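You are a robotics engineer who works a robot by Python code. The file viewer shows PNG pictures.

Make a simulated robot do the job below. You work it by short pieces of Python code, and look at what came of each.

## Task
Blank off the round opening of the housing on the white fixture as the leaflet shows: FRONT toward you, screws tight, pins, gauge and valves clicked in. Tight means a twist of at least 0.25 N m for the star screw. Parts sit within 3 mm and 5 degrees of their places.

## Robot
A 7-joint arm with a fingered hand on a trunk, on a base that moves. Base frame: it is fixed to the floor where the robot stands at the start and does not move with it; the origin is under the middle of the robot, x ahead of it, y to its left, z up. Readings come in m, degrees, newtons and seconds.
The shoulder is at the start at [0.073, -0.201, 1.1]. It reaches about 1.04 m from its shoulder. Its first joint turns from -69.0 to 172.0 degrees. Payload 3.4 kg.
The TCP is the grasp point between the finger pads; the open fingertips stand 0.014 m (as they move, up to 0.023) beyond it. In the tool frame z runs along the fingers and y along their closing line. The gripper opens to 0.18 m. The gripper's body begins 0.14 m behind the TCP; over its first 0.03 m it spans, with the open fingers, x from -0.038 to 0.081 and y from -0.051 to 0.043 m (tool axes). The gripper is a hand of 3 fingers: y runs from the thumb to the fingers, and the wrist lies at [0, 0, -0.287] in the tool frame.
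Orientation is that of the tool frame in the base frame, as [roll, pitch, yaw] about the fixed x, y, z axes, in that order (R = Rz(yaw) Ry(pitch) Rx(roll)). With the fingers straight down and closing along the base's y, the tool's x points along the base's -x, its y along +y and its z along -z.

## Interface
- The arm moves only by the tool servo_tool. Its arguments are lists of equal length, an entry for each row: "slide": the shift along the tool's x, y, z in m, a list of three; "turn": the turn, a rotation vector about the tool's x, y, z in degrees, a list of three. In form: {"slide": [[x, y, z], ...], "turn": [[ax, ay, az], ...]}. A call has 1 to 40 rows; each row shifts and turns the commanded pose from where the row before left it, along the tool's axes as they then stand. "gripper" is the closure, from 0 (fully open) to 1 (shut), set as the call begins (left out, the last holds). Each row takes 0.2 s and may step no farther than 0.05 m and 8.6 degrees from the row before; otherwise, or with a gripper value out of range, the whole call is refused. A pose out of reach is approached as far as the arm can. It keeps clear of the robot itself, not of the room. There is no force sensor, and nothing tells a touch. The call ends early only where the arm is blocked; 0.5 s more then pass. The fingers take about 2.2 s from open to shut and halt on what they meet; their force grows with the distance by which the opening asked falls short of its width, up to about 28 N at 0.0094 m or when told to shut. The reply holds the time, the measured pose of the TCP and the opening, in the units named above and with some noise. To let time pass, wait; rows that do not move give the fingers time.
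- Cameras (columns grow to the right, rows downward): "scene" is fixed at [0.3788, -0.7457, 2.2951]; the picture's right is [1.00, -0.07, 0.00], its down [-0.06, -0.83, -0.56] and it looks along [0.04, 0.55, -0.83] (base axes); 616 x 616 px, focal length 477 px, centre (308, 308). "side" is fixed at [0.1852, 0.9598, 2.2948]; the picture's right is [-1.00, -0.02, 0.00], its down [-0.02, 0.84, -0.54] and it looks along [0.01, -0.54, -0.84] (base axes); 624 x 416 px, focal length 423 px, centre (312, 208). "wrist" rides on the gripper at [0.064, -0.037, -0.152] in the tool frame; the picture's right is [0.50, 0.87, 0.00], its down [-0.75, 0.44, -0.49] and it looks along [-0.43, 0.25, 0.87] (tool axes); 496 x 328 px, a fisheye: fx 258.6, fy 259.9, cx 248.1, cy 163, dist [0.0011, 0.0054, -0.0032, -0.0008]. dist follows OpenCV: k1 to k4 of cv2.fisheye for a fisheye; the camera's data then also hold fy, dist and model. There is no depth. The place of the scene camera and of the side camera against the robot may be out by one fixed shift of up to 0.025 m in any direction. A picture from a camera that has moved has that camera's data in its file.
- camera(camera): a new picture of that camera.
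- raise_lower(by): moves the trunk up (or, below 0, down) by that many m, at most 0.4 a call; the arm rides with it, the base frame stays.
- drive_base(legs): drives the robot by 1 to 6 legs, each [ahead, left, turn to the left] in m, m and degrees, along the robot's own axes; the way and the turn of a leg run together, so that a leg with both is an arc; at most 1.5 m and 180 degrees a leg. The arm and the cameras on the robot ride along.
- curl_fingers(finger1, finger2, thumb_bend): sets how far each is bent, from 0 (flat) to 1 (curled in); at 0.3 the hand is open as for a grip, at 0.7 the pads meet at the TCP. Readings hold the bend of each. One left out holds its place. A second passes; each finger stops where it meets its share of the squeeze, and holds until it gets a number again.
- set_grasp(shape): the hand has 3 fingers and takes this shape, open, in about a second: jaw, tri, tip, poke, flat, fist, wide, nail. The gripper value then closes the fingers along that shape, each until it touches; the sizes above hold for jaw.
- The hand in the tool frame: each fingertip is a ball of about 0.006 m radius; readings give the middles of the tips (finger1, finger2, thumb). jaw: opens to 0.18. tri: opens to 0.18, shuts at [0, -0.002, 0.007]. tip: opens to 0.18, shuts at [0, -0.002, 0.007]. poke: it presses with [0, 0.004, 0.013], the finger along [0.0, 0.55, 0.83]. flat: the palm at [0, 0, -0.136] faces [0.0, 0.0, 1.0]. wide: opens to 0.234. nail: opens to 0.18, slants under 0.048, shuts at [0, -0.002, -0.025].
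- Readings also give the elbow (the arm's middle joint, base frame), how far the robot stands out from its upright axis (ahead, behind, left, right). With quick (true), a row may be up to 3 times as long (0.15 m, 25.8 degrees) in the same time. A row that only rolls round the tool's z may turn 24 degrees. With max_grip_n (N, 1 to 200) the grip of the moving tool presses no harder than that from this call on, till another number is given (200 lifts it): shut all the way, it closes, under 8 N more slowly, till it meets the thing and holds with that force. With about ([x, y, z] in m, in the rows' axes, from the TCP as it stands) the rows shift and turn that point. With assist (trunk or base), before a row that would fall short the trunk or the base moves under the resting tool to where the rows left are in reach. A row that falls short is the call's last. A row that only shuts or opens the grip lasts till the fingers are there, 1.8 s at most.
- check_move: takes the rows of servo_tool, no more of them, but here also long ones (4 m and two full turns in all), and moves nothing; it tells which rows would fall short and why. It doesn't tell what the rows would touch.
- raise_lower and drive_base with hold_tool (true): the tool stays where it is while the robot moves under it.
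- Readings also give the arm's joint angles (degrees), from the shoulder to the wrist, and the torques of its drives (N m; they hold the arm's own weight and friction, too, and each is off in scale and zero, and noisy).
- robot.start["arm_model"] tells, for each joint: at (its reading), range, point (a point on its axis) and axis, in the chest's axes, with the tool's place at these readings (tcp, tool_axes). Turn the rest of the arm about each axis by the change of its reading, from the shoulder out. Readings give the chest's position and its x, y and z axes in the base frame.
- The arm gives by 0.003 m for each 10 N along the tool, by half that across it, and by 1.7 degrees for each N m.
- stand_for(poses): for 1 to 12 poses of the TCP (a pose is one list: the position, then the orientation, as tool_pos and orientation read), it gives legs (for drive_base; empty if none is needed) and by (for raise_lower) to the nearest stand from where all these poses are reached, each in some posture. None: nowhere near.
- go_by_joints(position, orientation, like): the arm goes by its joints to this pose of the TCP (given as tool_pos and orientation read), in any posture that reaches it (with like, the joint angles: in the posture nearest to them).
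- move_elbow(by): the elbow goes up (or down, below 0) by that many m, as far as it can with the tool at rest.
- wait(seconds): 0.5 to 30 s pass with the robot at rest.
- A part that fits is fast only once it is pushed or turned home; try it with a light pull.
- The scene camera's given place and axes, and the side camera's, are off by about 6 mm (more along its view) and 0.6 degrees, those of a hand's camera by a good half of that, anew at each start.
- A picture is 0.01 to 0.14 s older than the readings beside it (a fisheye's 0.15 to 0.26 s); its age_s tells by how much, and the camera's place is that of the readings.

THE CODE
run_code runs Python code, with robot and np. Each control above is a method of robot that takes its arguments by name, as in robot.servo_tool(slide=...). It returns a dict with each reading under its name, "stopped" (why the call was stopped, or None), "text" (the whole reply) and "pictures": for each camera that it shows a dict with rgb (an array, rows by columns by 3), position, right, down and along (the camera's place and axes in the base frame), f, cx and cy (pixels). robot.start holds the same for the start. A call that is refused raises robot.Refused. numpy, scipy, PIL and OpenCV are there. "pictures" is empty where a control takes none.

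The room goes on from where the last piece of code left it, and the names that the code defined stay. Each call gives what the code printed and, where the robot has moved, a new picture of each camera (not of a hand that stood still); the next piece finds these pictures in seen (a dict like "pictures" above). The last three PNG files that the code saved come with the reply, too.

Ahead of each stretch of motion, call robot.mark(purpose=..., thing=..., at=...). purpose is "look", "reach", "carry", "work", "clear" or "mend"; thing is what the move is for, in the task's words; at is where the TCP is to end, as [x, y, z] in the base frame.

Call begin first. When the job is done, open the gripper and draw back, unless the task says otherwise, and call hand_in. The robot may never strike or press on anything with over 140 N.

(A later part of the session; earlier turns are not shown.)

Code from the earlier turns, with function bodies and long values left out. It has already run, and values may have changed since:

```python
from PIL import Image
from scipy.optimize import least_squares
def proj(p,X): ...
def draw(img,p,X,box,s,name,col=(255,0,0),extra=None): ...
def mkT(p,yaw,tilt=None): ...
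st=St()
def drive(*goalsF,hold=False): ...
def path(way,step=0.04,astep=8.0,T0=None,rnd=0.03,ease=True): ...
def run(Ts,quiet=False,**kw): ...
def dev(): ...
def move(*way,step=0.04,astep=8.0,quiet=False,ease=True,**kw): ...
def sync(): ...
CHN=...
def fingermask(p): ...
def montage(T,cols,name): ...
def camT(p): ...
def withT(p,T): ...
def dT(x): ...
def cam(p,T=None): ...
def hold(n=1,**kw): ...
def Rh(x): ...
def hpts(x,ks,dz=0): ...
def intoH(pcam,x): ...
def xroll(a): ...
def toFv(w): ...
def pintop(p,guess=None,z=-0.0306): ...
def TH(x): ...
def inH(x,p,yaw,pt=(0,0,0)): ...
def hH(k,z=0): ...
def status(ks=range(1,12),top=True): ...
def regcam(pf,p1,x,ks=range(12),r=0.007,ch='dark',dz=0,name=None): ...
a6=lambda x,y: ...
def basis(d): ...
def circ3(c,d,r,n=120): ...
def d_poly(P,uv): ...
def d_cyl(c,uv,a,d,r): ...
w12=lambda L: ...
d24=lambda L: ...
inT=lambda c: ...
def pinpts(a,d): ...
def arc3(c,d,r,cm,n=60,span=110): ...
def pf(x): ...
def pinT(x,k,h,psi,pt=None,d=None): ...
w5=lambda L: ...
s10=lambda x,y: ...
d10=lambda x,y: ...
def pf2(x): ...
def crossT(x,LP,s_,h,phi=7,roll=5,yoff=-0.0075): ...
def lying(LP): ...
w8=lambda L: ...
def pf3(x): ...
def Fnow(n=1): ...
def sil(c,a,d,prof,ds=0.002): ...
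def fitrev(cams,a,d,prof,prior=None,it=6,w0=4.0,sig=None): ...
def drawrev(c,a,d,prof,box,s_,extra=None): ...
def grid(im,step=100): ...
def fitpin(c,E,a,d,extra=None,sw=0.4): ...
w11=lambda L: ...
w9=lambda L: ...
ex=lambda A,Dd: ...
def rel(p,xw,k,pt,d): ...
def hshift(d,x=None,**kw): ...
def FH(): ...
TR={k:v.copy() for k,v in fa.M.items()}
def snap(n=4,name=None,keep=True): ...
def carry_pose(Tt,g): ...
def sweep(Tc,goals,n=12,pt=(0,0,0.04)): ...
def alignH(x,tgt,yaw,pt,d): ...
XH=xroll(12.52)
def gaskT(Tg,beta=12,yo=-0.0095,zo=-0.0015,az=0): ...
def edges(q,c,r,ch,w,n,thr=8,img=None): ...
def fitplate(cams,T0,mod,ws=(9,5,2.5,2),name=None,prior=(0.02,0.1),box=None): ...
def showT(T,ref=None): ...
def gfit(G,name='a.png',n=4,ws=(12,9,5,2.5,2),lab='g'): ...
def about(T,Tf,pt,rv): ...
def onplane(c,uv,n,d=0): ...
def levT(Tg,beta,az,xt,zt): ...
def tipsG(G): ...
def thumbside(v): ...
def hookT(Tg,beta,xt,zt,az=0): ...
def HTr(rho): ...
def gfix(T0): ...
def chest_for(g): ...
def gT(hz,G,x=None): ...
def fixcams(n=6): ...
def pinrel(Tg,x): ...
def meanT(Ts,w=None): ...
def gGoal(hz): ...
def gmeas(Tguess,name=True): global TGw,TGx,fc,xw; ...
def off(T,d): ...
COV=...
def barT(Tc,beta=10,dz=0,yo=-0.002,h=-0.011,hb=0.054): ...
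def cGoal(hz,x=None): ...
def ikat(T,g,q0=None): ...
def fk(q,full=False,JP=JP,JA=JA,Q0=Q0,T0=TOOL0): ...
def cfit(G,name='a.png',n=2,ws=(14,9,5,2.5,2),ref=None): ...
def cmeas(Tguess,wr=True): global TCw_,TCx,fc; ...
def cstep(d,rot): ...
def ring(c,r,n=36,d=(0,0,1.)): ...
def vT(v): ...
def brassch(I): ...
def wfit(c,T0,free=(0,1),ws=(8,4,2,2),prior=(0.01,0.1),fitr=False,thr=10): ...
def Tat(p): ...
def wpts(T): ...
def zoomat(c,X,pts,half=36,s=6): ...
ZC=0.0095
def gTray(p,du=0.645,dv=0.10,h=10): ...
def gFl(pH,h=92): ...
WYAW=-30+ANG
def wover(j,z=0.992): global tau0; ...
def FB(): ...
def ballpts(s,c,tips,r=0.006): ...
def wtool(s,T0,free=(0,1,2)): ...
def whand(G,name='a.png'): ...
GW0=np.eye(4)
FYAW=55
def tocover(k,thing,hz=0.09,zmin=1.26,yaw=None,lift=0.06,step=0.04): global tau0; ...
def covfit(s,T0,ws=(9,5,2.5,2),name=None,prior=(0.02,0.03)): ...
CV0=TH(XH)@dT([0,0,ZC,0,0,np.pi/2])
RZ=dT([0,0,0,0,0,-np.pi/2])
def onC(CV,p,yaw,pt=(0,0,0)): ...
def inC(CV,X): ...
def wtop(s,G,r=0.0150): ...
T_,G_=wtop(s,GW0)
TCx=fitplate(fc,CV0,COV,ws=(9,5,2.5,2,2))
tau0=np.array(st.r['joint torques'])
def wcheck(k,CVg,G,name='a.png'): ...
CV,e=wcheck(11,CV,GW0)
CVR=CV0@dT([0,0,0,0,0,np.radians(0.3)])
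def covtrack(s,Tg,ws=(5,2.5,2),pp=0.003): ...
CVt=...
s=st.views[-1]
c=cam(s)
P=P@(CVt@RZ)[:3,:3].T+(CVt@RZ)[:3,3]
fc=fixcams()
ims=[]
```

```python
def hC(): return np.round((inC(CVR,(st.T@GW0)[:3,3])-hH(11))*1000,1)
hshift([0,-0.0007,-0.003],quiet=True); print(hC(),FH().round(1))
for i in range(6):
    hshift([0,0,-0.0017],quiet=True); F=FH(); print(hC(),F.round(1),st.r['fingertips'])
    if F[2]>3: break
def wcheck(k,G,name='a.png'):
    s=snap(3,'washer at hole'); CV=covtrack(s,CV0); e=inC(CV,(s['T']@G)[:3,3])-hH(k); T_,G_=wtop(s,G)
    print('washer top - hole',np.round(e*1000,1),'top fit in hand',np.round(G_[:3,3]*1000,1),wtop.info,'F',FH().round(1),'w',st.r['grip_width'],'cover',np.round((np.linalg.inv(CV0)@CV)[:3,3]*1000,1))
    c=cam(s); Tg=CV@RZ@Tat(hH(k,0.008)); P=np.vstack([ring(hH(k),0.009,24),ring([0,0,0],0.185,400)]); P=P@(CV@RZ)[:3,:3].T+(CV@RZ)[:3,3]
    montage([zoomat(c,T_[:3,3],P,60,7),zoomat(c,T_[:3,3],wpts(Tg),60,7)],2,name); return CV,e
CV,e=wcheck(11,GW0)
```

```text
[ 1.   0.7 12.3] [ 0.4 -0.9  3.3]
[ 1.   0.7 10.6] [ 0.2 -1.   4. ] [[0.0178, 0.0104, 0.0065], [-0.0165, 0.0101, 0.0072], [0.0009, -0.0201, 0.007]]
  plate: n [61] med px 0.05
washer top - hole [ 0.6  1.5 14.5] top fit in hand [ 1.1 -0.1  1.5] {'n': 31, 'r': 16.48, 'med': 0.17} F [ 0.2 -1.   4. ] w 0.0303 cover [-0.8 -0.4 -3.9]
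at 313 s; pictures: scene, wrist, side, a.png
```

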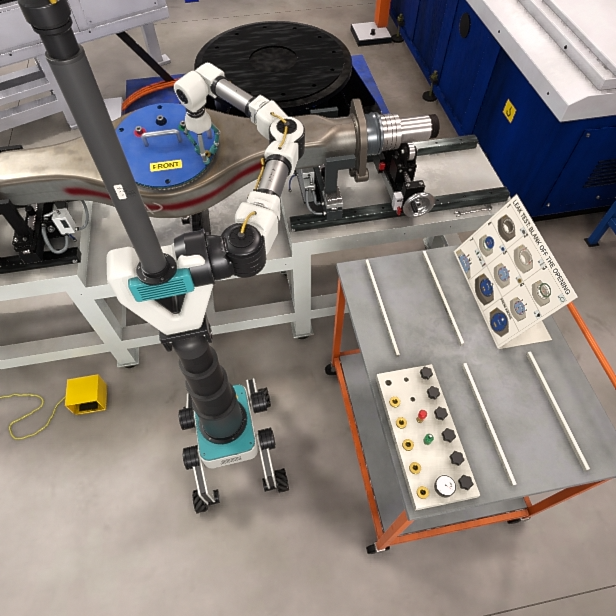

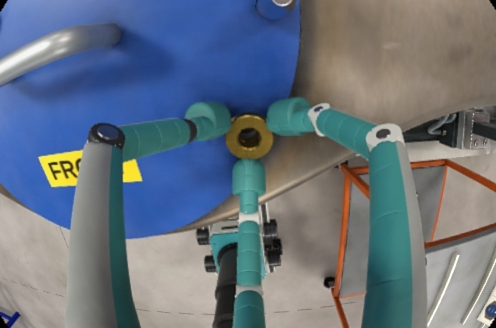

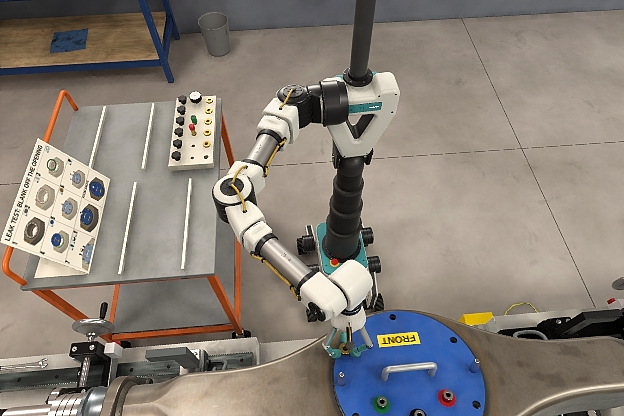

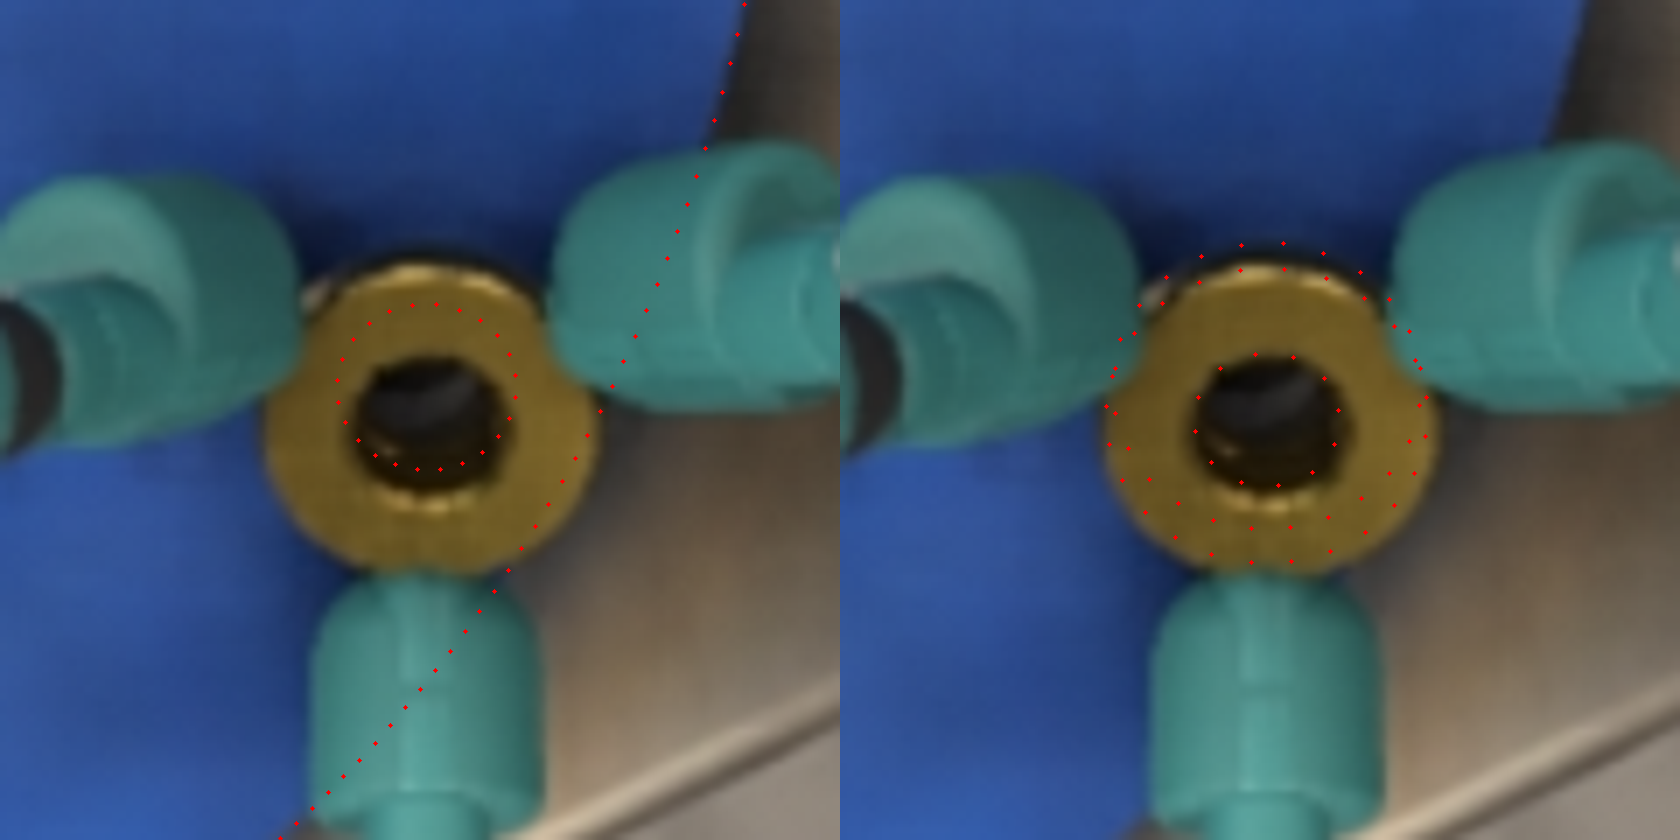

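```python
hshift([0,-0.0003,-0.002],quiet=True); print(hC(),FH().round(1),st.r['fingertips'],dev())
CV,e=wcheck(11,GW0)
```

```text
[1.  0.4 8.6] [ 0.1 -0.5  5.6] [[0.0174, 0.0094, 0.0063], [-0.0165, 0.0101, 0.0072], [0.0009, -0.0201, 0.007]] [-0.72 -0.31  4.57  0.13  0.09 -0.09]
  plate: n [62] med px 0.07
washer top - hole [-0.   0.8 13.4] top fit in hand [0.7 0.2 1.5] {'n': 30, 'r': 16.35, 'med': 0.18} F [ 0.1 -0.5  5.6] w 0.0304 cover [-0.4 -1.  -4.8]
at 313 s; pictures: scene, wrist, side, a.png
```

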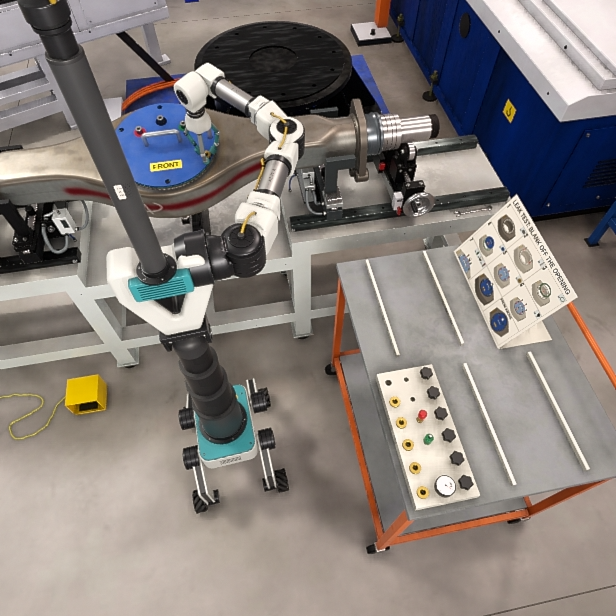

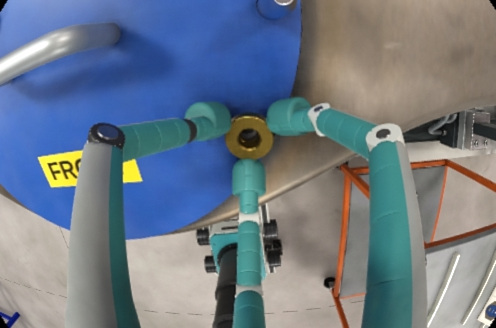

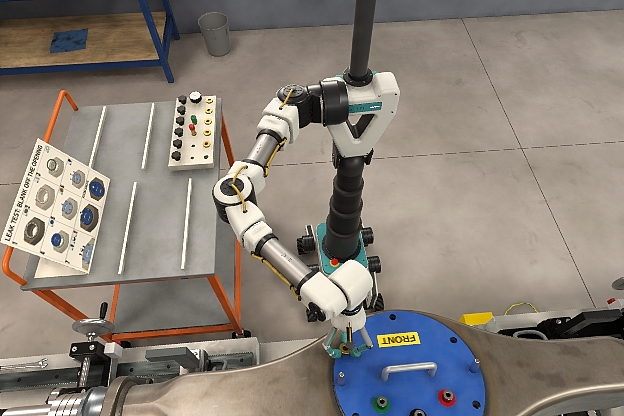

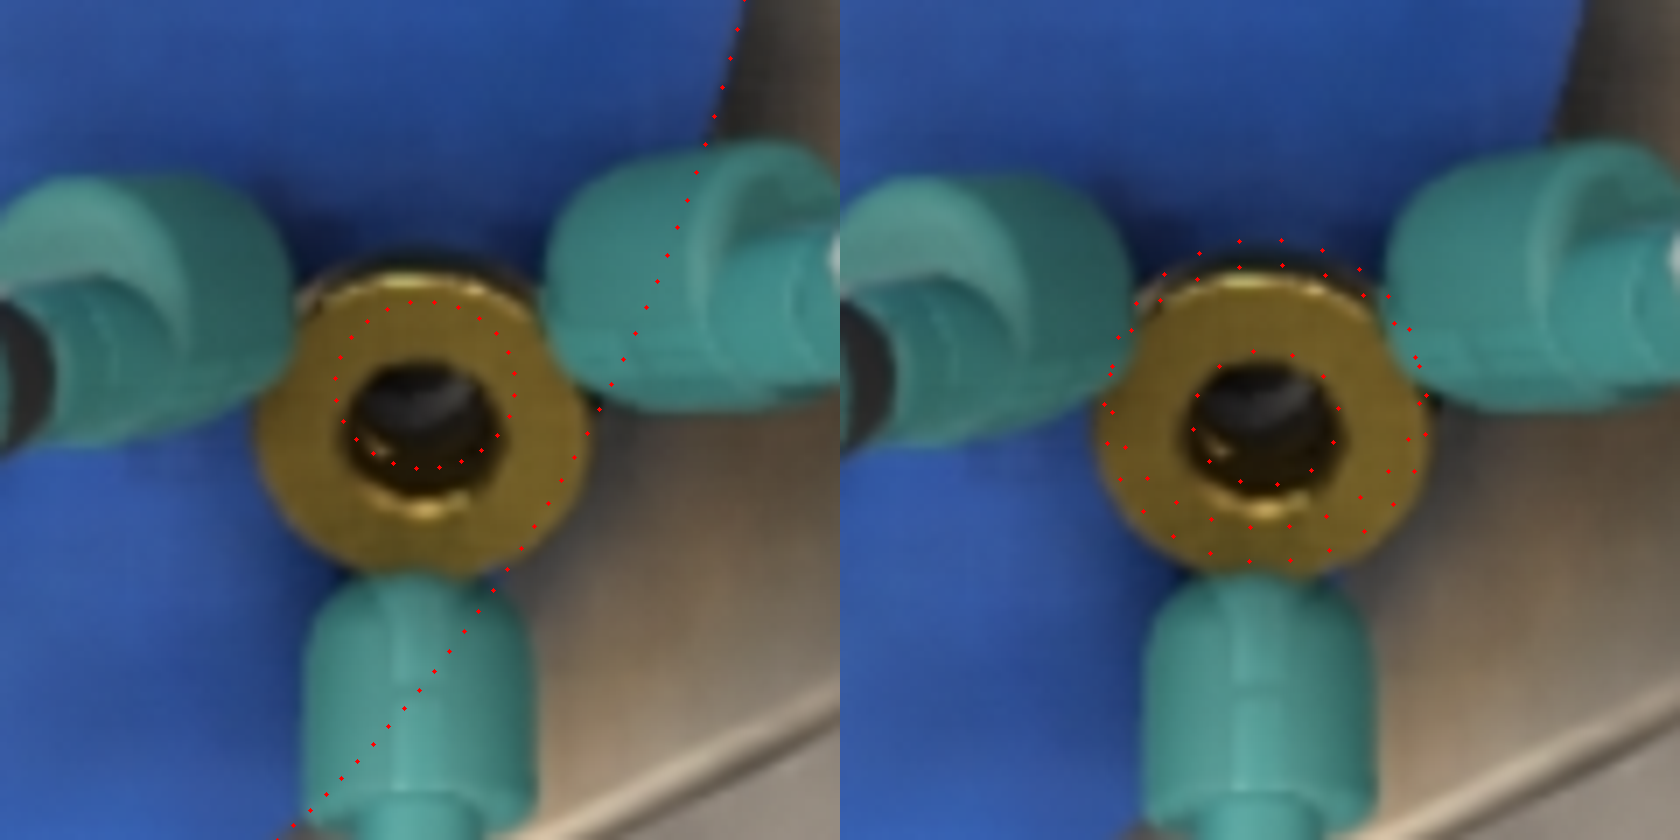

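```python
R_=Rh(XH); T0=st.T.copy()
run([off(T0,R_@[0,-0.0005,0.0045]),off(T0,R_@[0,-0.0020,0.0045]),off(T0,R_@[0,-0.0020,0.002]),off(T0,R_@[0,-0.0018,0.000])],quiet=True); print(hC(),FH().round(1),st.r['fingertips'],dev())
CV,e=wcheck(11,GW0)
```

```text
[ 1.  -1.4  8.6] [-0.9  1.2  0.6] [[0.015, 0.008, 0.0057], [-0.0159, 0.0078, 0.0066], [-0.0002, -0.0179, 0.0062]] [ 0.07 -0.46  1.56  0.04  0.14  0.11]
  plate: n [61] med px 0.05
washer top - hole [ 1.1 -1.   9.2] top fit in hand [ 0.7 -1.5  1.5] {'n': 25, 'r': 16.43, 'med': 0.14} F [-0.9  1.2  0.6] w 0.029 cover [-0.4  0.1 -0.6]
at 315 s; pictures: scene, wrist, side, a.png
```

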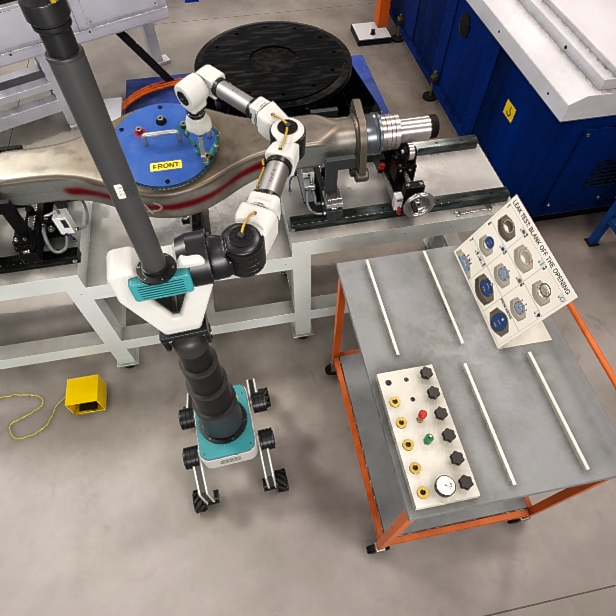

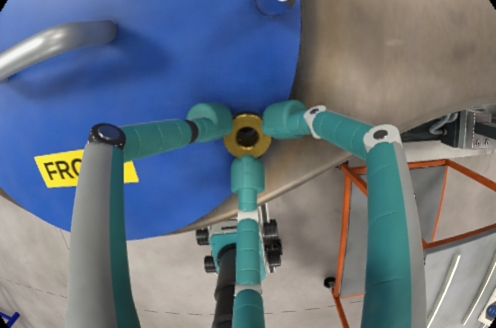

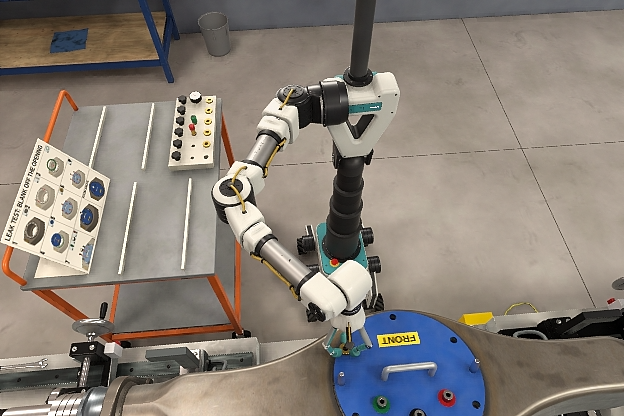

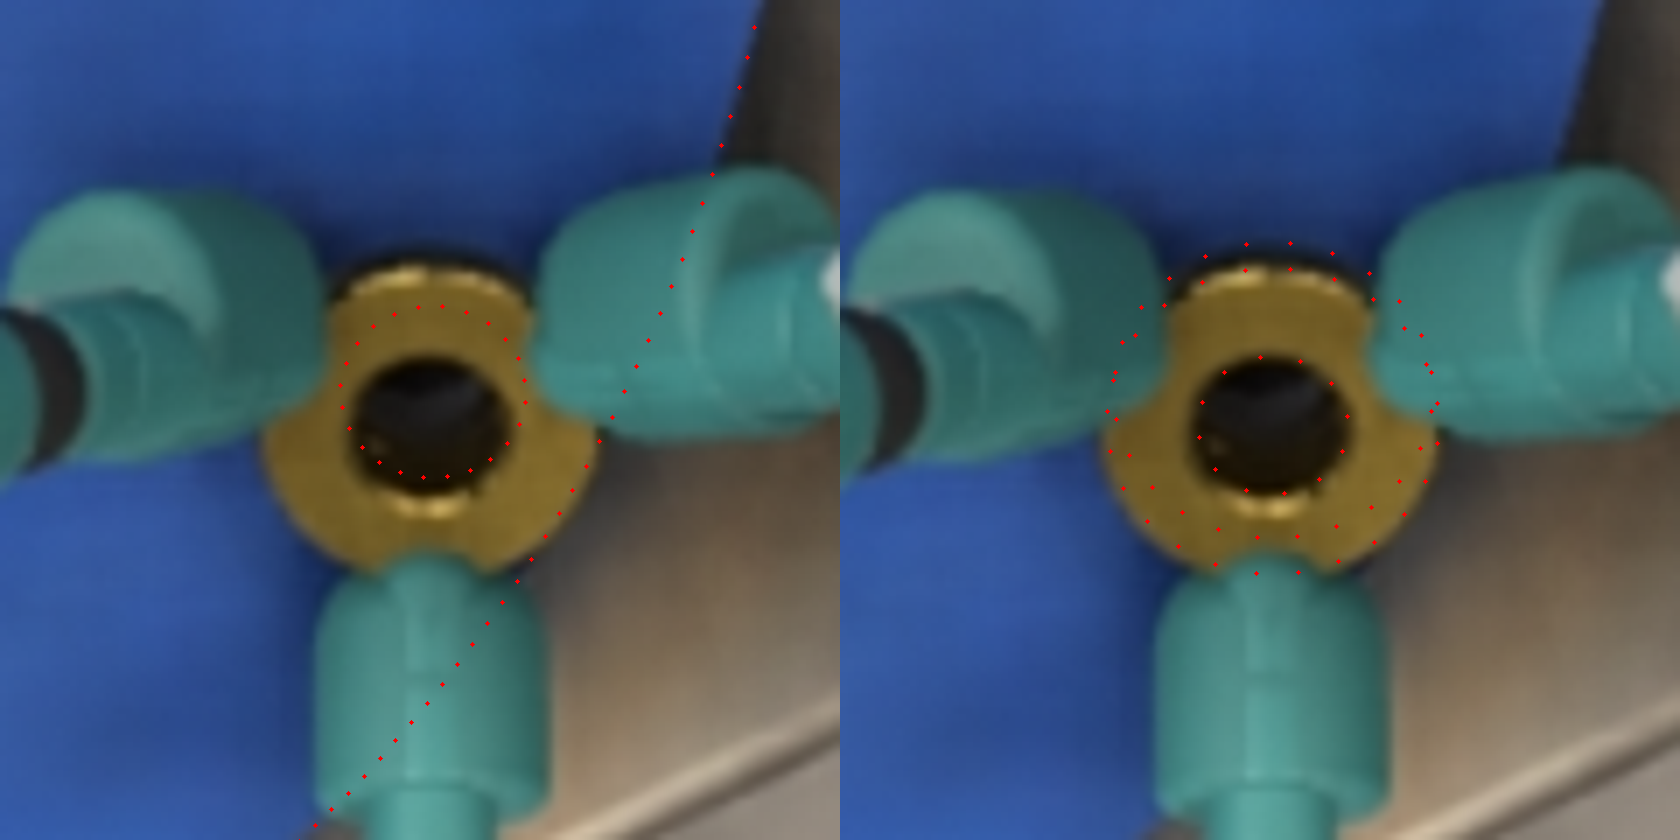

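```python
robot.mark(purpose='clear',thing='washer 1',at=(st.T[:3,3]+Rh(XH)[:,2]*0.1).round(3).tolist())
hold(2,gripper=0.765,quiet=True); print(st.r['fingertips'],FH().round(1))
def wseat(k,s,name='a.png'):
    CV=covtrack(s,CV0); c=cam(s); Tg=CV@RZ@Tat(hH(k,0.008)); T_,G_=wtop(s,np.linalg.inv(s['T'])@Tg)
    print('washer vs seat',np.round((inC(CV,T_[:3,3])-hH(k,0.008))*1000,1),wtop.info,'cover',np.round((np.linalg.inv(CV0)@CV)[:3,3]*1000,1))
    return zoomat(c,T_[:3,3],wpts(Tg),45,8)
s=snap(3,'w1 released'); im1=wseat(11,s)
hshift([0,0,0.10],step=0.035,quiet=True)
s=snap(3,'w1 from above'); im2=wseat(11,s); montage([im1,im2],2,'a.png')
```

```text
[[0.0243, 0.0131, 0.0073], [-0.0243, 0.0145, 0.0063], [0.0003, -0.0285, 0.0068]] [ 0.4 -0.1  3.1]
  plate: n [63] med px 0.1
washer vs seat [-0.5 -0.   0. ] {'n': 60, 'r': 16.54, 'med': 0.28} cover [-0.3  0.2 -1.5]
  plate: n [198] med px 0.18
washer vs seat [-1.2  0.4  0. ] {'n': 60, 'r': 16.42, 'med': 0.14} cover [ 0.7 -0.4  1.4]
at 318 s; pictures: scene, wrist, side, a.png
```

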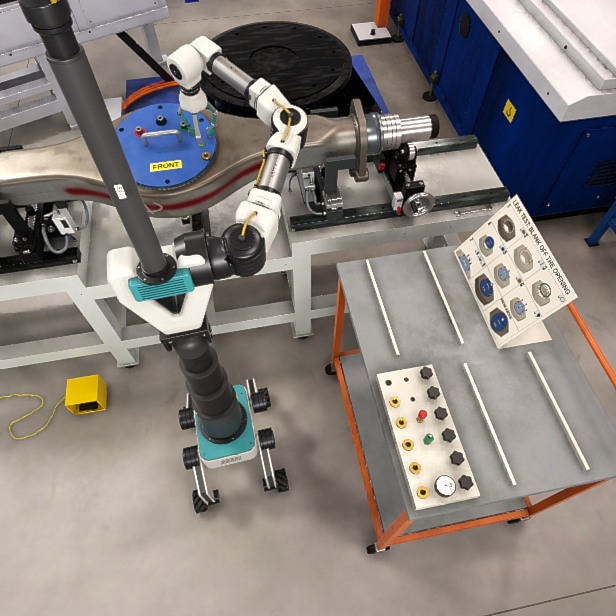

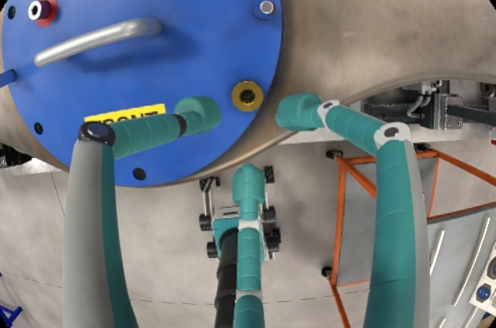

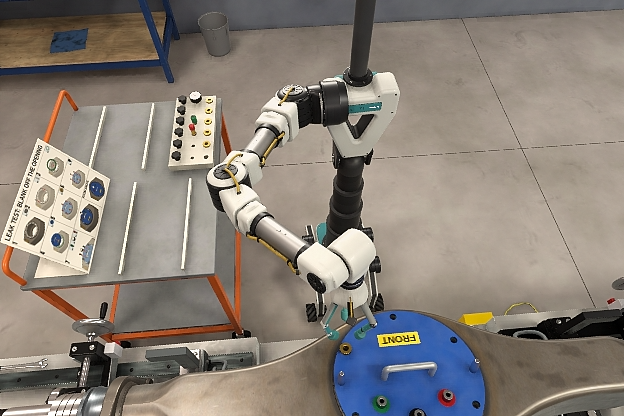

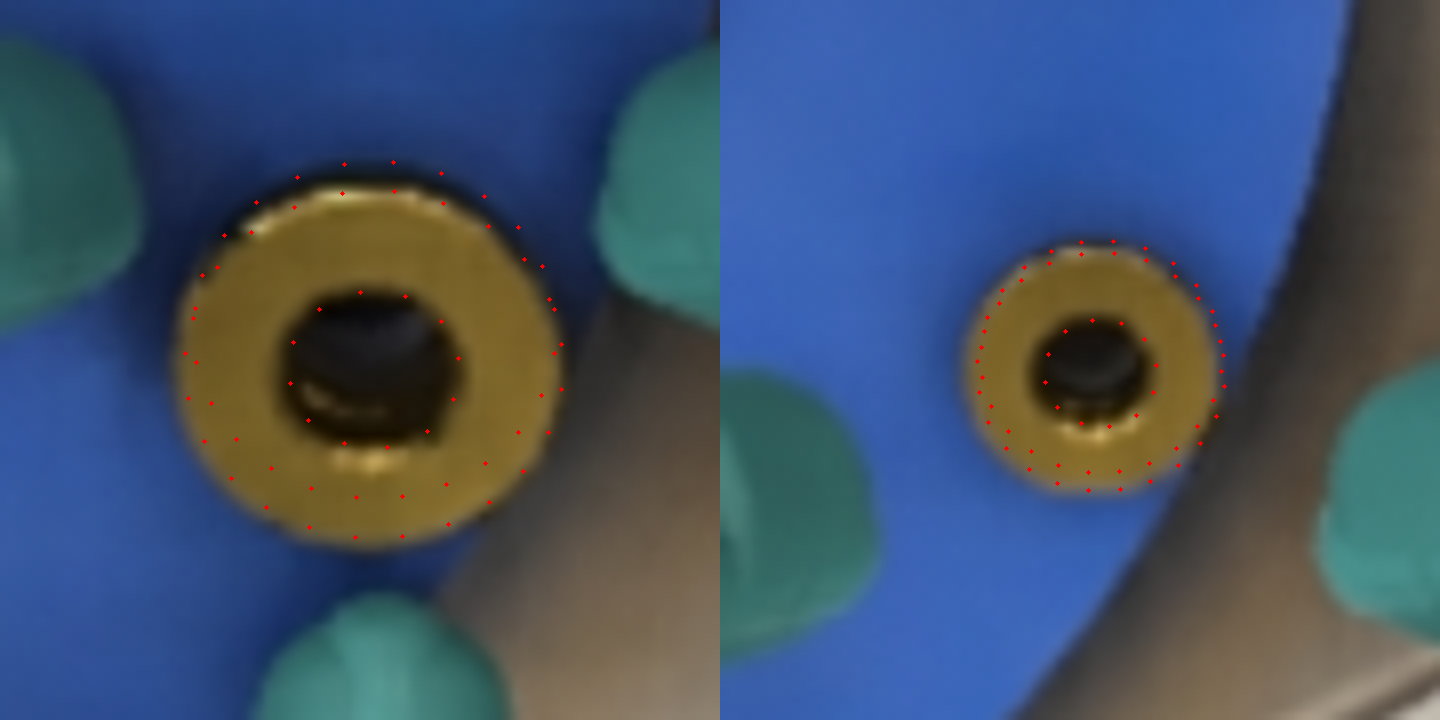

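```python
def moves(*way,step=0.04,astep=8.0,n=1,**kw):
    Ts=path(way,step,astep); return run(Ts+[Ts[-1]]*n,quiet=True,**kw)
def wpick(j):
    global tau0
    p=TR['w%d'%j]; robot.mark(purpose='reach',thing='washer %d'%j,at=[round(p[0],3),round(p[1],3),0.945])
    drive(gTray(p)); sync()
    moves(mkT([p[0]+0.0005,p[1],1.02],WYAW),mkT([p[0]+0.0005,p[1],0.958],WYAW),gripper=0.778,step=0.04)
    tau0=np.array(st.r['joint torques'])
    s=snap(3,'over w%d'%j); T,G=wtool(s,Tat(np.r_[p[:2],0.943])); print('washer vs map',np.round((T[:3,3]-p)*1000,1),'in tool',np.round(G[:3,3]*1000,1),wfit.info)
    im1=zoomat(cam(s),T[:3,3],wpts(T),50,7)
    if wfit.info['med']>0.25 or np.abs(T[:3,3]-p).max()>0.006:
        Image.fromarray(im1).save('a.png'); return None
    z=T[2,3]+0.0022; z=float(np.clip(z,0.9435,0.947))
    moves(mkT([T[0,3],T[1,3],z+0.005],WYAW),mkT([T[0,3],T[1,3],z],WYAW),step=0.008,n=0)
    s=snap(3,'at w%d'%j); T,G=wtool(s,T); print('z',z,'in tool',np.round(G[:3,3]*1000,1),wfit.info,'F',FB().round(1))
    montage([im1,zoomat(cam(s),T[:3,3],wpts(T),50,7)],2,'a.png'); return T,G
o=wpick(2)
```

```text
base F [-0.0405 -0.9488] 13.13 None
washer vs map [ 0.1 -1.6  2.6] in tool [ 0.3  1.6 13.6] {'n': 58, 'med': 0.08, 'r': 15.5, 'h': 7.5}
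z 0.9465624557846444 in tool [-1.  -2.1  4. ] {'n': 59, 'med': 0.1, 'r': 15.5, 'h': 7.5} F [-0.  -1.   2.3]
at 326 s; pictures: scene, wrist, side, a.png
```

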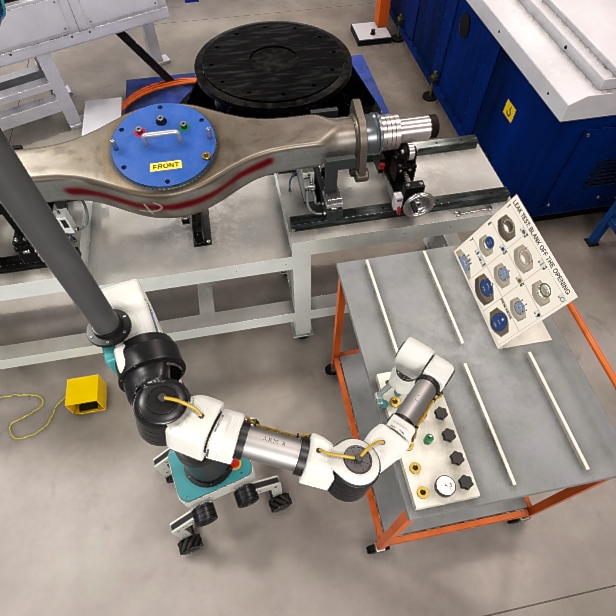

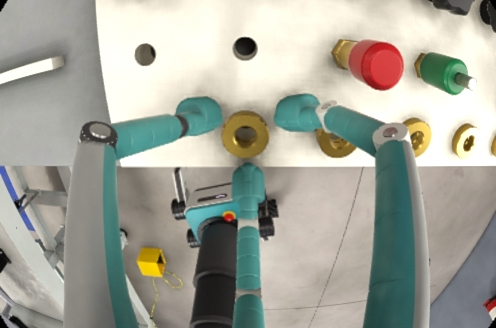

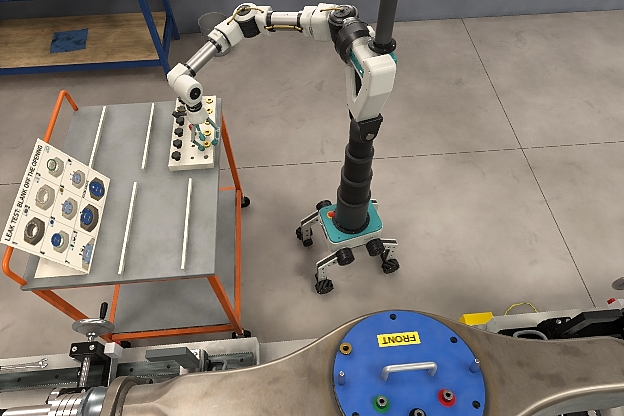

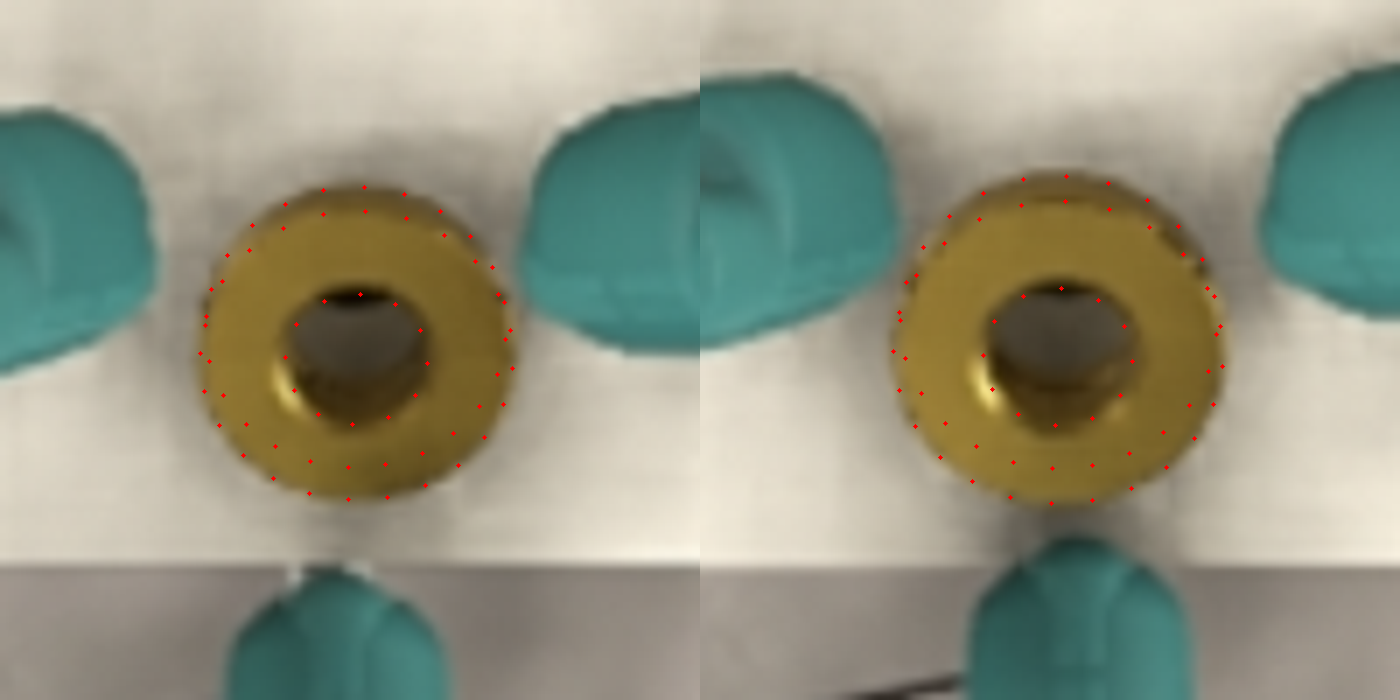

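```python
def wcentre(T,G,dz=-0.0013,gain=1.0):
    d=st.T[:3,:3]@np.r_[G[:2,3],0]*gain; T0=st.T.copy()
    run([off(T0,d+[0,0,0.0005]),off(T0,d+[0,0,dz])],quiet=True)
    s=snap(3,'at w'); T,G=wtool(s,T); print('in tool',np.round(G[:3,3]*1000,1),wfit.info,'F',FB().round(1)); return T,G
def wgrip(j,k,T,G):
    hold(2,gripper=1.0,max_grip_n=5,quiet=True); print('shut',st.r['grip_width'],st.r['fingertips'],FB().round(1))
    s=snap(2,'grip w'); im1=zoomat(cam(s),T[:3,3],None,50,7); tp=np.array(st.r['fingertips']); rho=np.hypot(tp[:,0],tp[:,1])
    if rho.max()>0.0235 or rho.min()<0.017: Image.fromarray(im1).save('a.png'); print('uneven'); return False
    robot.mark(purpose='carry',thing='washer %d'%j,at=(TH(XH)@np.r_[hH(k,ZC+0.010),1])[:3].round(3).tolist())
    run([off(st.T,[0,0,z]) for z in (0.004,0.012,0.020,0.028,0.04,0.055)],quiet=True); print('lifted',st.r['grip_width'],st.r['fingertips'])
    s=snap(3,'w lifted'); T1,G1=wtool(s,s['T']@GW0); print('in hand',np.round(G1[:3,3]*1000,1),wfit.info)
    montage([im1,zoomat(cam(s),T1[:3,3],wpts(s['T']@GW0),50,7)],2,'a.png'); return True
T,G=wcentre(*o)
if np.linalg.norm(G[:2,3])<0.0011: print(wgrip(2,9,T,G))
```

```text
in tool [0. 0. 3.] {'n': 60, 'med': 0.14, 'r': 15.5, 'h': 7.5} F [-0.2 -1.   2.6]
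shut 0.0299 [[0.0183, 0.0107, 0.0073], [-0.0181, 0.0108, 0.0074], [-0.0002, -0.0194, 0.007]] [ 0.5 -1.2  2.4]
lifted 0.0298 [[0.0172, 0.0107, 0.0069], [-0.0181, 0.0108, 0.0074], [-0.0002, -0.0194, 0.007]]
in hand [0.4 0.2 1.2] {'n': 39, 'med': 0.08, 'r': 15.5, 'h': 7.5}
True
at 330 s; pictures: scene, wrist, side, a.png
```

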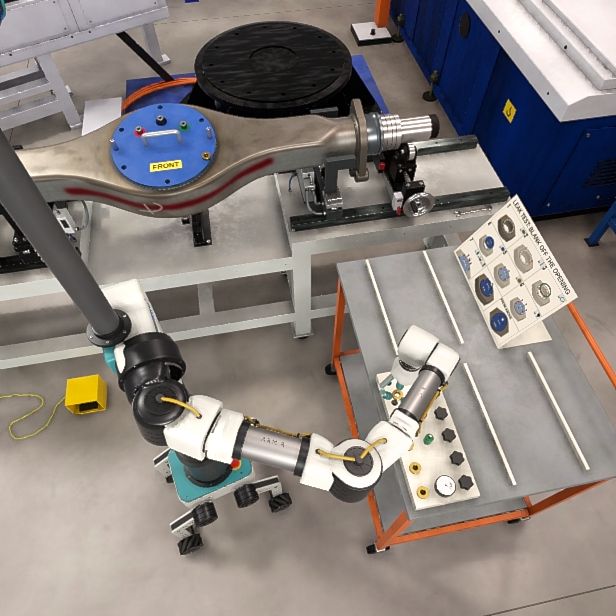

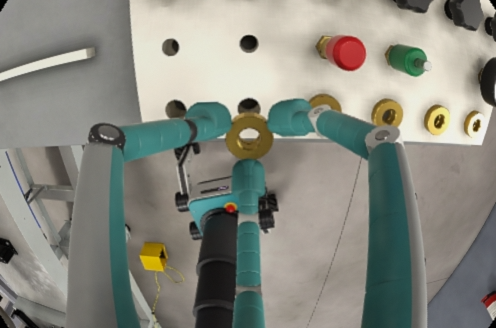

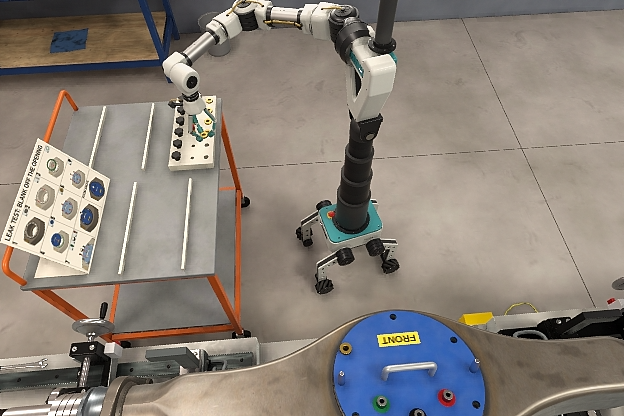

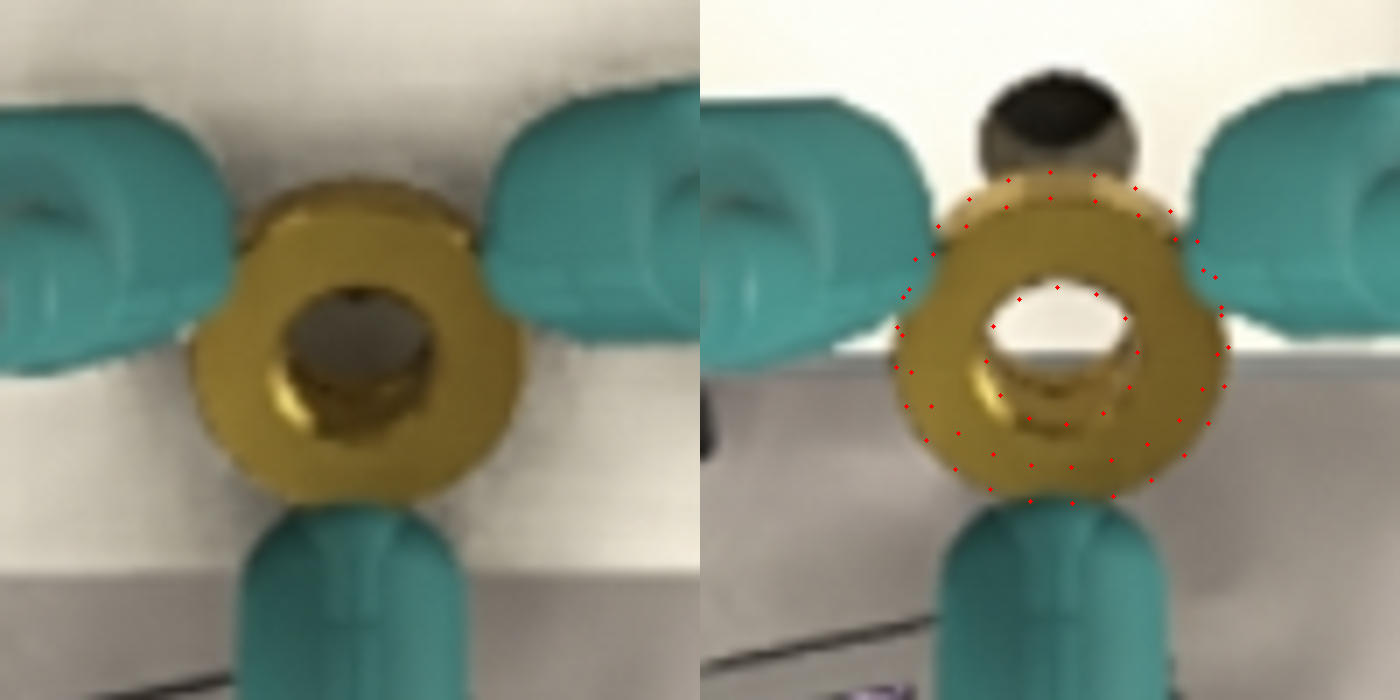

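```python
def covfit4(s,Tg,ws=(7,4,2.5,2),pp=0.005,pz=0.005,name=None):
    "cover pose: shift and turn about its normal only"
    c=cam(s); im=CHN['blue'](c['rgb'].astype(np.float32)).copy(); im[fingermask(c)]=np.nan; T=Tg.copy()
    circles=[cc for cc in COV['circles'] if not any(np.linalg.norm((RZ@np.r_[hH(k),1])[:3]-np.array(cc[0]))<0.01 for k in covfit4.skip)]
    for w in ws:
        q=withT(c,np.linalg.inv(T)@camT(c)); L=[]
        for cc,r,sg,n in circles:
            ww=w if r>0.02 else min(w,max(r*q['f']/np.linalg.norm(np.array(cc)-q['position']),1.5)); L.append(edges(q,cc,r,None,ww,n if r>0.02 else 40,img=im*sg))
        P,E,N=[np.vstack([l[i] for l in L]) for i in range(3)]
        def f(x):
            Tx=T@dT([x[0],x[1],x[2],0,0,x[3]]); d0=np.linalg.inv(Tg)@Tx
            return np.r_[((proj(c,P@Tx[:3,:3].T+Tx[:3,3])-E)*N).sum(1)/0.4,d0[:3,3]/pp,np.arctan2(d0[1,0],d0[0,0])/pz]
        s_=least_squares(f,np.zeros(4),loss='cauchy' if w<4 else 'soft_l1',x_scale=[.001]*3+[.005]); x=s_.x; T=T@dT([x[0],x[1],x[2],0,0,x[3]])
    d=np.linalg.inv(CV0)@T; print('  cover',np.round(d[:3,3]*1000,1),'turn',round(float(np.degrees(np.arctan2(d[1,0],d[0,0]))),2),'n',[len(l[0]) for l in L],'med',round(float(np.median(np.abs(s_.fun)))*.4,2)); return T
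covfit4.skip=[0,6,11]
def wshow(k,s,CV,G):
    c=cam(s); P=np.vstack([ring(hH(k),0.009,24),ring([0,0,0],0.185,400)]); P=P@(CV@RZ)[:3,:3].T+(CV@RZ)[:3,3]; return zoomat(c,(s['T']@G)[:3,3],P,60,6)
def wapproach(k):
    global tau0
    tocover(k,'washer',hz=0.10,lift=0.03)
    moves(onC(CVR,hH(k,0.068),FYAW,GW0[:3,3]),step=0.025)
    s=snap(3,'w high'); CV1=covfit4(s,CVR); T_,G_=wtop(s,GW0); print('top fit',np.round(G_[:3,3]*1000,1),wtop.info,st.r['grip_width'],st.r['fingertips']); im1=wshow(k,s,CV1,G_)
    if wtop.info['med']>0.3 or np.linalg.norm(G_[:2,3]-[0.0012,-0.0004])>0.002: Image.fromarray(im1).save('a.png'); print('look'); return None
    CVm=CV1.copy(); CVm[:3,3]=0.6*CV1[:3,3]+0.4*CVR[:3,3]
    moves(onC(CVm,hH(k,0.03),FYAW,G_[:3,3]),onC(CVm,hH(k,0.0165),FYAW,G_[:3,3]),step=0.015); tau0=np.array(st.r['joint torques'])
    s=snap(3,'w low'); CV2=covfit4(s,CV1,pp=0.002,pz=0.001); T_,G_=wtop(s,G_); e=inC(CV2,T_[:3,3])-hH(k); print('washer - hole',np.round(e*1000,1),np.round(G_[:3,3]*1000,1),wtop.info)
    montage([im1,wshow(k,s,CV2,G_)],2,'a.png'); return CV2,G_,e
o=wapproach(9)
```

```text
base F [-0.1091 -0.8875] 92.83 None
  cover [-2.3  0.4 -1.5] turn -0.09 n [63, 0, 0, 40, 27, 0] med 0.28
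top fit [ 0.8 -0.3  1.5] {'n': 33, 'r': 15.24, 'med': 0.17} 0.0275 [[0.0177, 0.0095, 0.0069], [-0.0161, 0.0102, 0.0067], [-0.0001, -0.02, 0.0072]]
  cover [-2.2  0.4 -1.1] turn -0.07 n [69, 0, 0, 40, 0, 0] med 0.24
washer - hole [-0.6  3.9 16.7] [ 2.9 -2.6  1.5] {'n': 23, 'r': 14.82, 'med': 0.43}
at 340 s; pictures: scene, wrist, side, a.png
```

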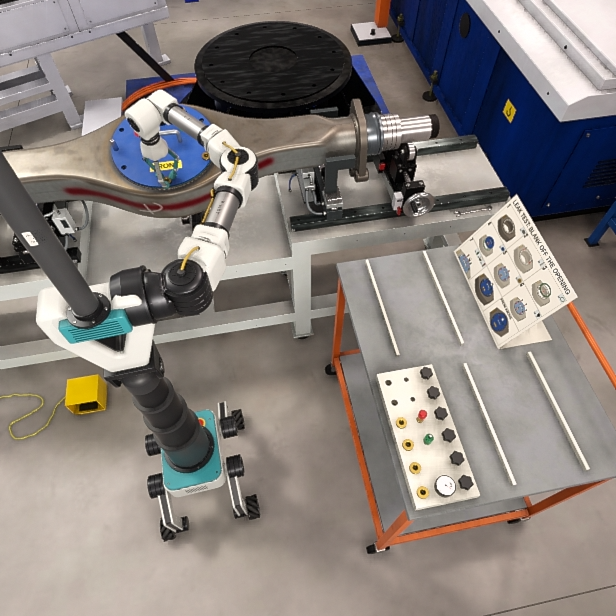

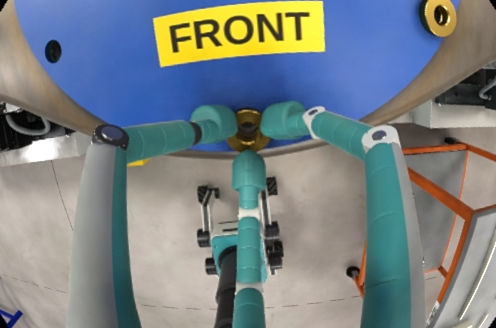

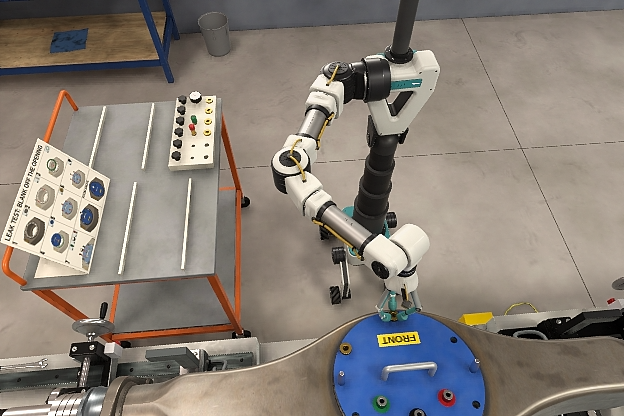

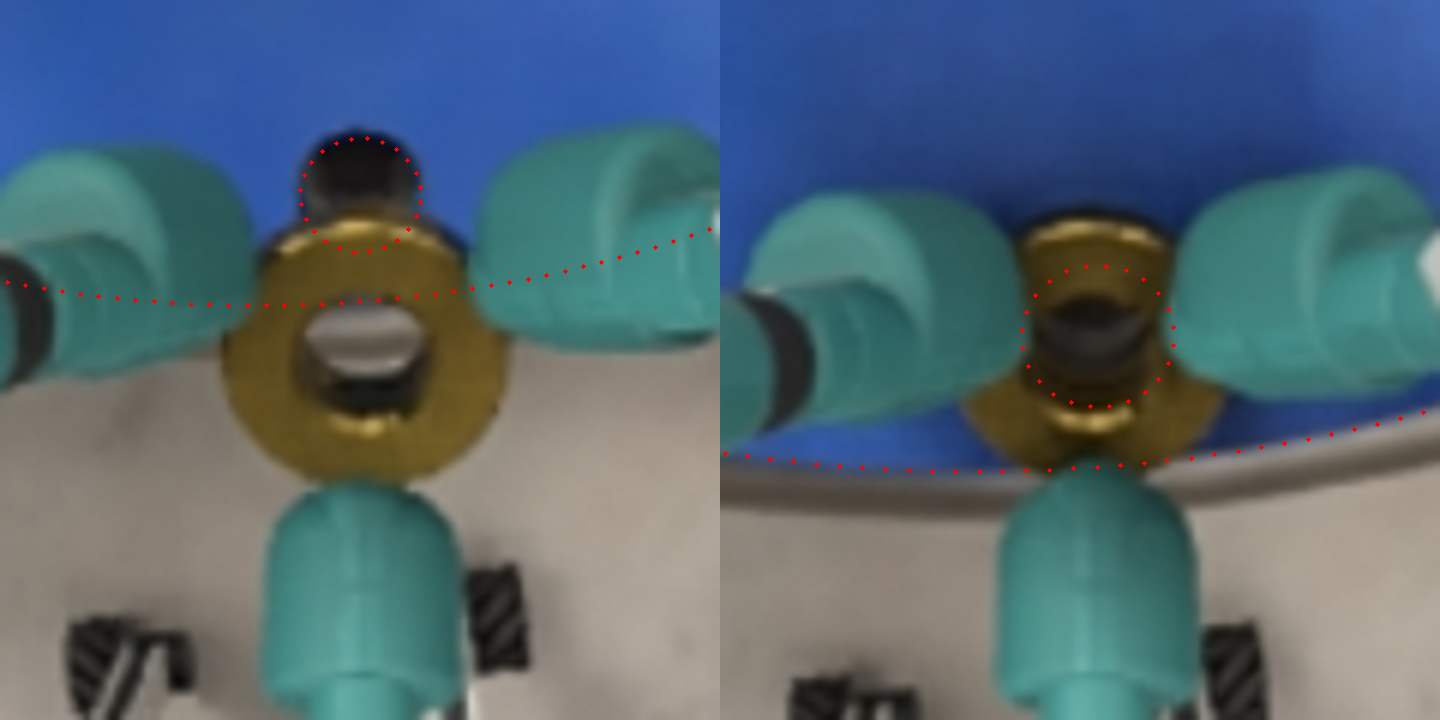

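```python
print(st.r['grip_width'],st.r['bend'],st.r['fingertips'],FH())
for l in st.log[-6:]: print(l['time_s'],l['grip_width'],l['fingertips'])
s=snap(4,'w2 ?'); CV=covfit4(s,o[0]); c=cam(s); Tg=CV@RZ@Tat(hH(9,0.008)); T_,G_=wtop(s,np.linalg.inv(s['T'])@Tg); print(np.round((inC(CV,T_[:3,3])-hH(9,0.008))*1000,1),wtop.info)
montage([zoomat(c,Tg[:3,3],wpts(Tg),45,8),zoomat(c,Tg[:3,3],ballpts(s,c,st.r['fingertips']),45,8)],2,'a.png')
fc=fixcams(); montage([zoomat(c_,Tg[:3,3],wpts(Tg)[:24],24,14) for c_ in fc],2,'b.png')
```

```text
0.0263 [0.66, 0.66, 0.65] [[0.0145, 0.0079, 0.0064], [-0.0123, 0.008, 0.0056], [0.0008, -0.0143, 0.0058]] [0. 0. 0.]
326.9 0.0395 [[0.024, 0.0127, 0.0074], [-0.0232, 0.0131, 0.0073], [-0.0003, -0.0259, 0.0069]]
328.2 0.0299 [[0.0183, 0.0107, 0.0073], [-0.0181, 0.0108, 0.0074], [-0.0002, -0.0194, 0.007]]
329.9 0.0298 [[0.0172, 0.0107, 0.0069], [-0.0181, 0.0108, 0.0074], [-0.0002, -0.0194, 0.007]]
332.2 0.0283 [[0.0172, 0.0107, 0.0069], [-0.0177, 0.0106, 0.0068], [-0.0002, -0.0194, 0.007]]
337.7 0.0275 [[0.0177, 0.0095, 0.0069], [-0.0161, 0.0102, 0.0067], [-0.0001, -0.02, 0.0072]]
339.6 0.0263 [[0.0145, 0.0079, 0.0064], [-0.0123, 0.008, 0.0056], [0.0008, -0.0143, 0.0058]]
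  cover [-2.1  0.5 -1.3] turn -0.04 n [68, 0, 0, 40, 0, 0] med 0.23
[-0.8  1.4  0. ] {'n': 22, 'r': 16.57, 'med': 0.14}
at 340 s; pictures: a.png, b.png
```

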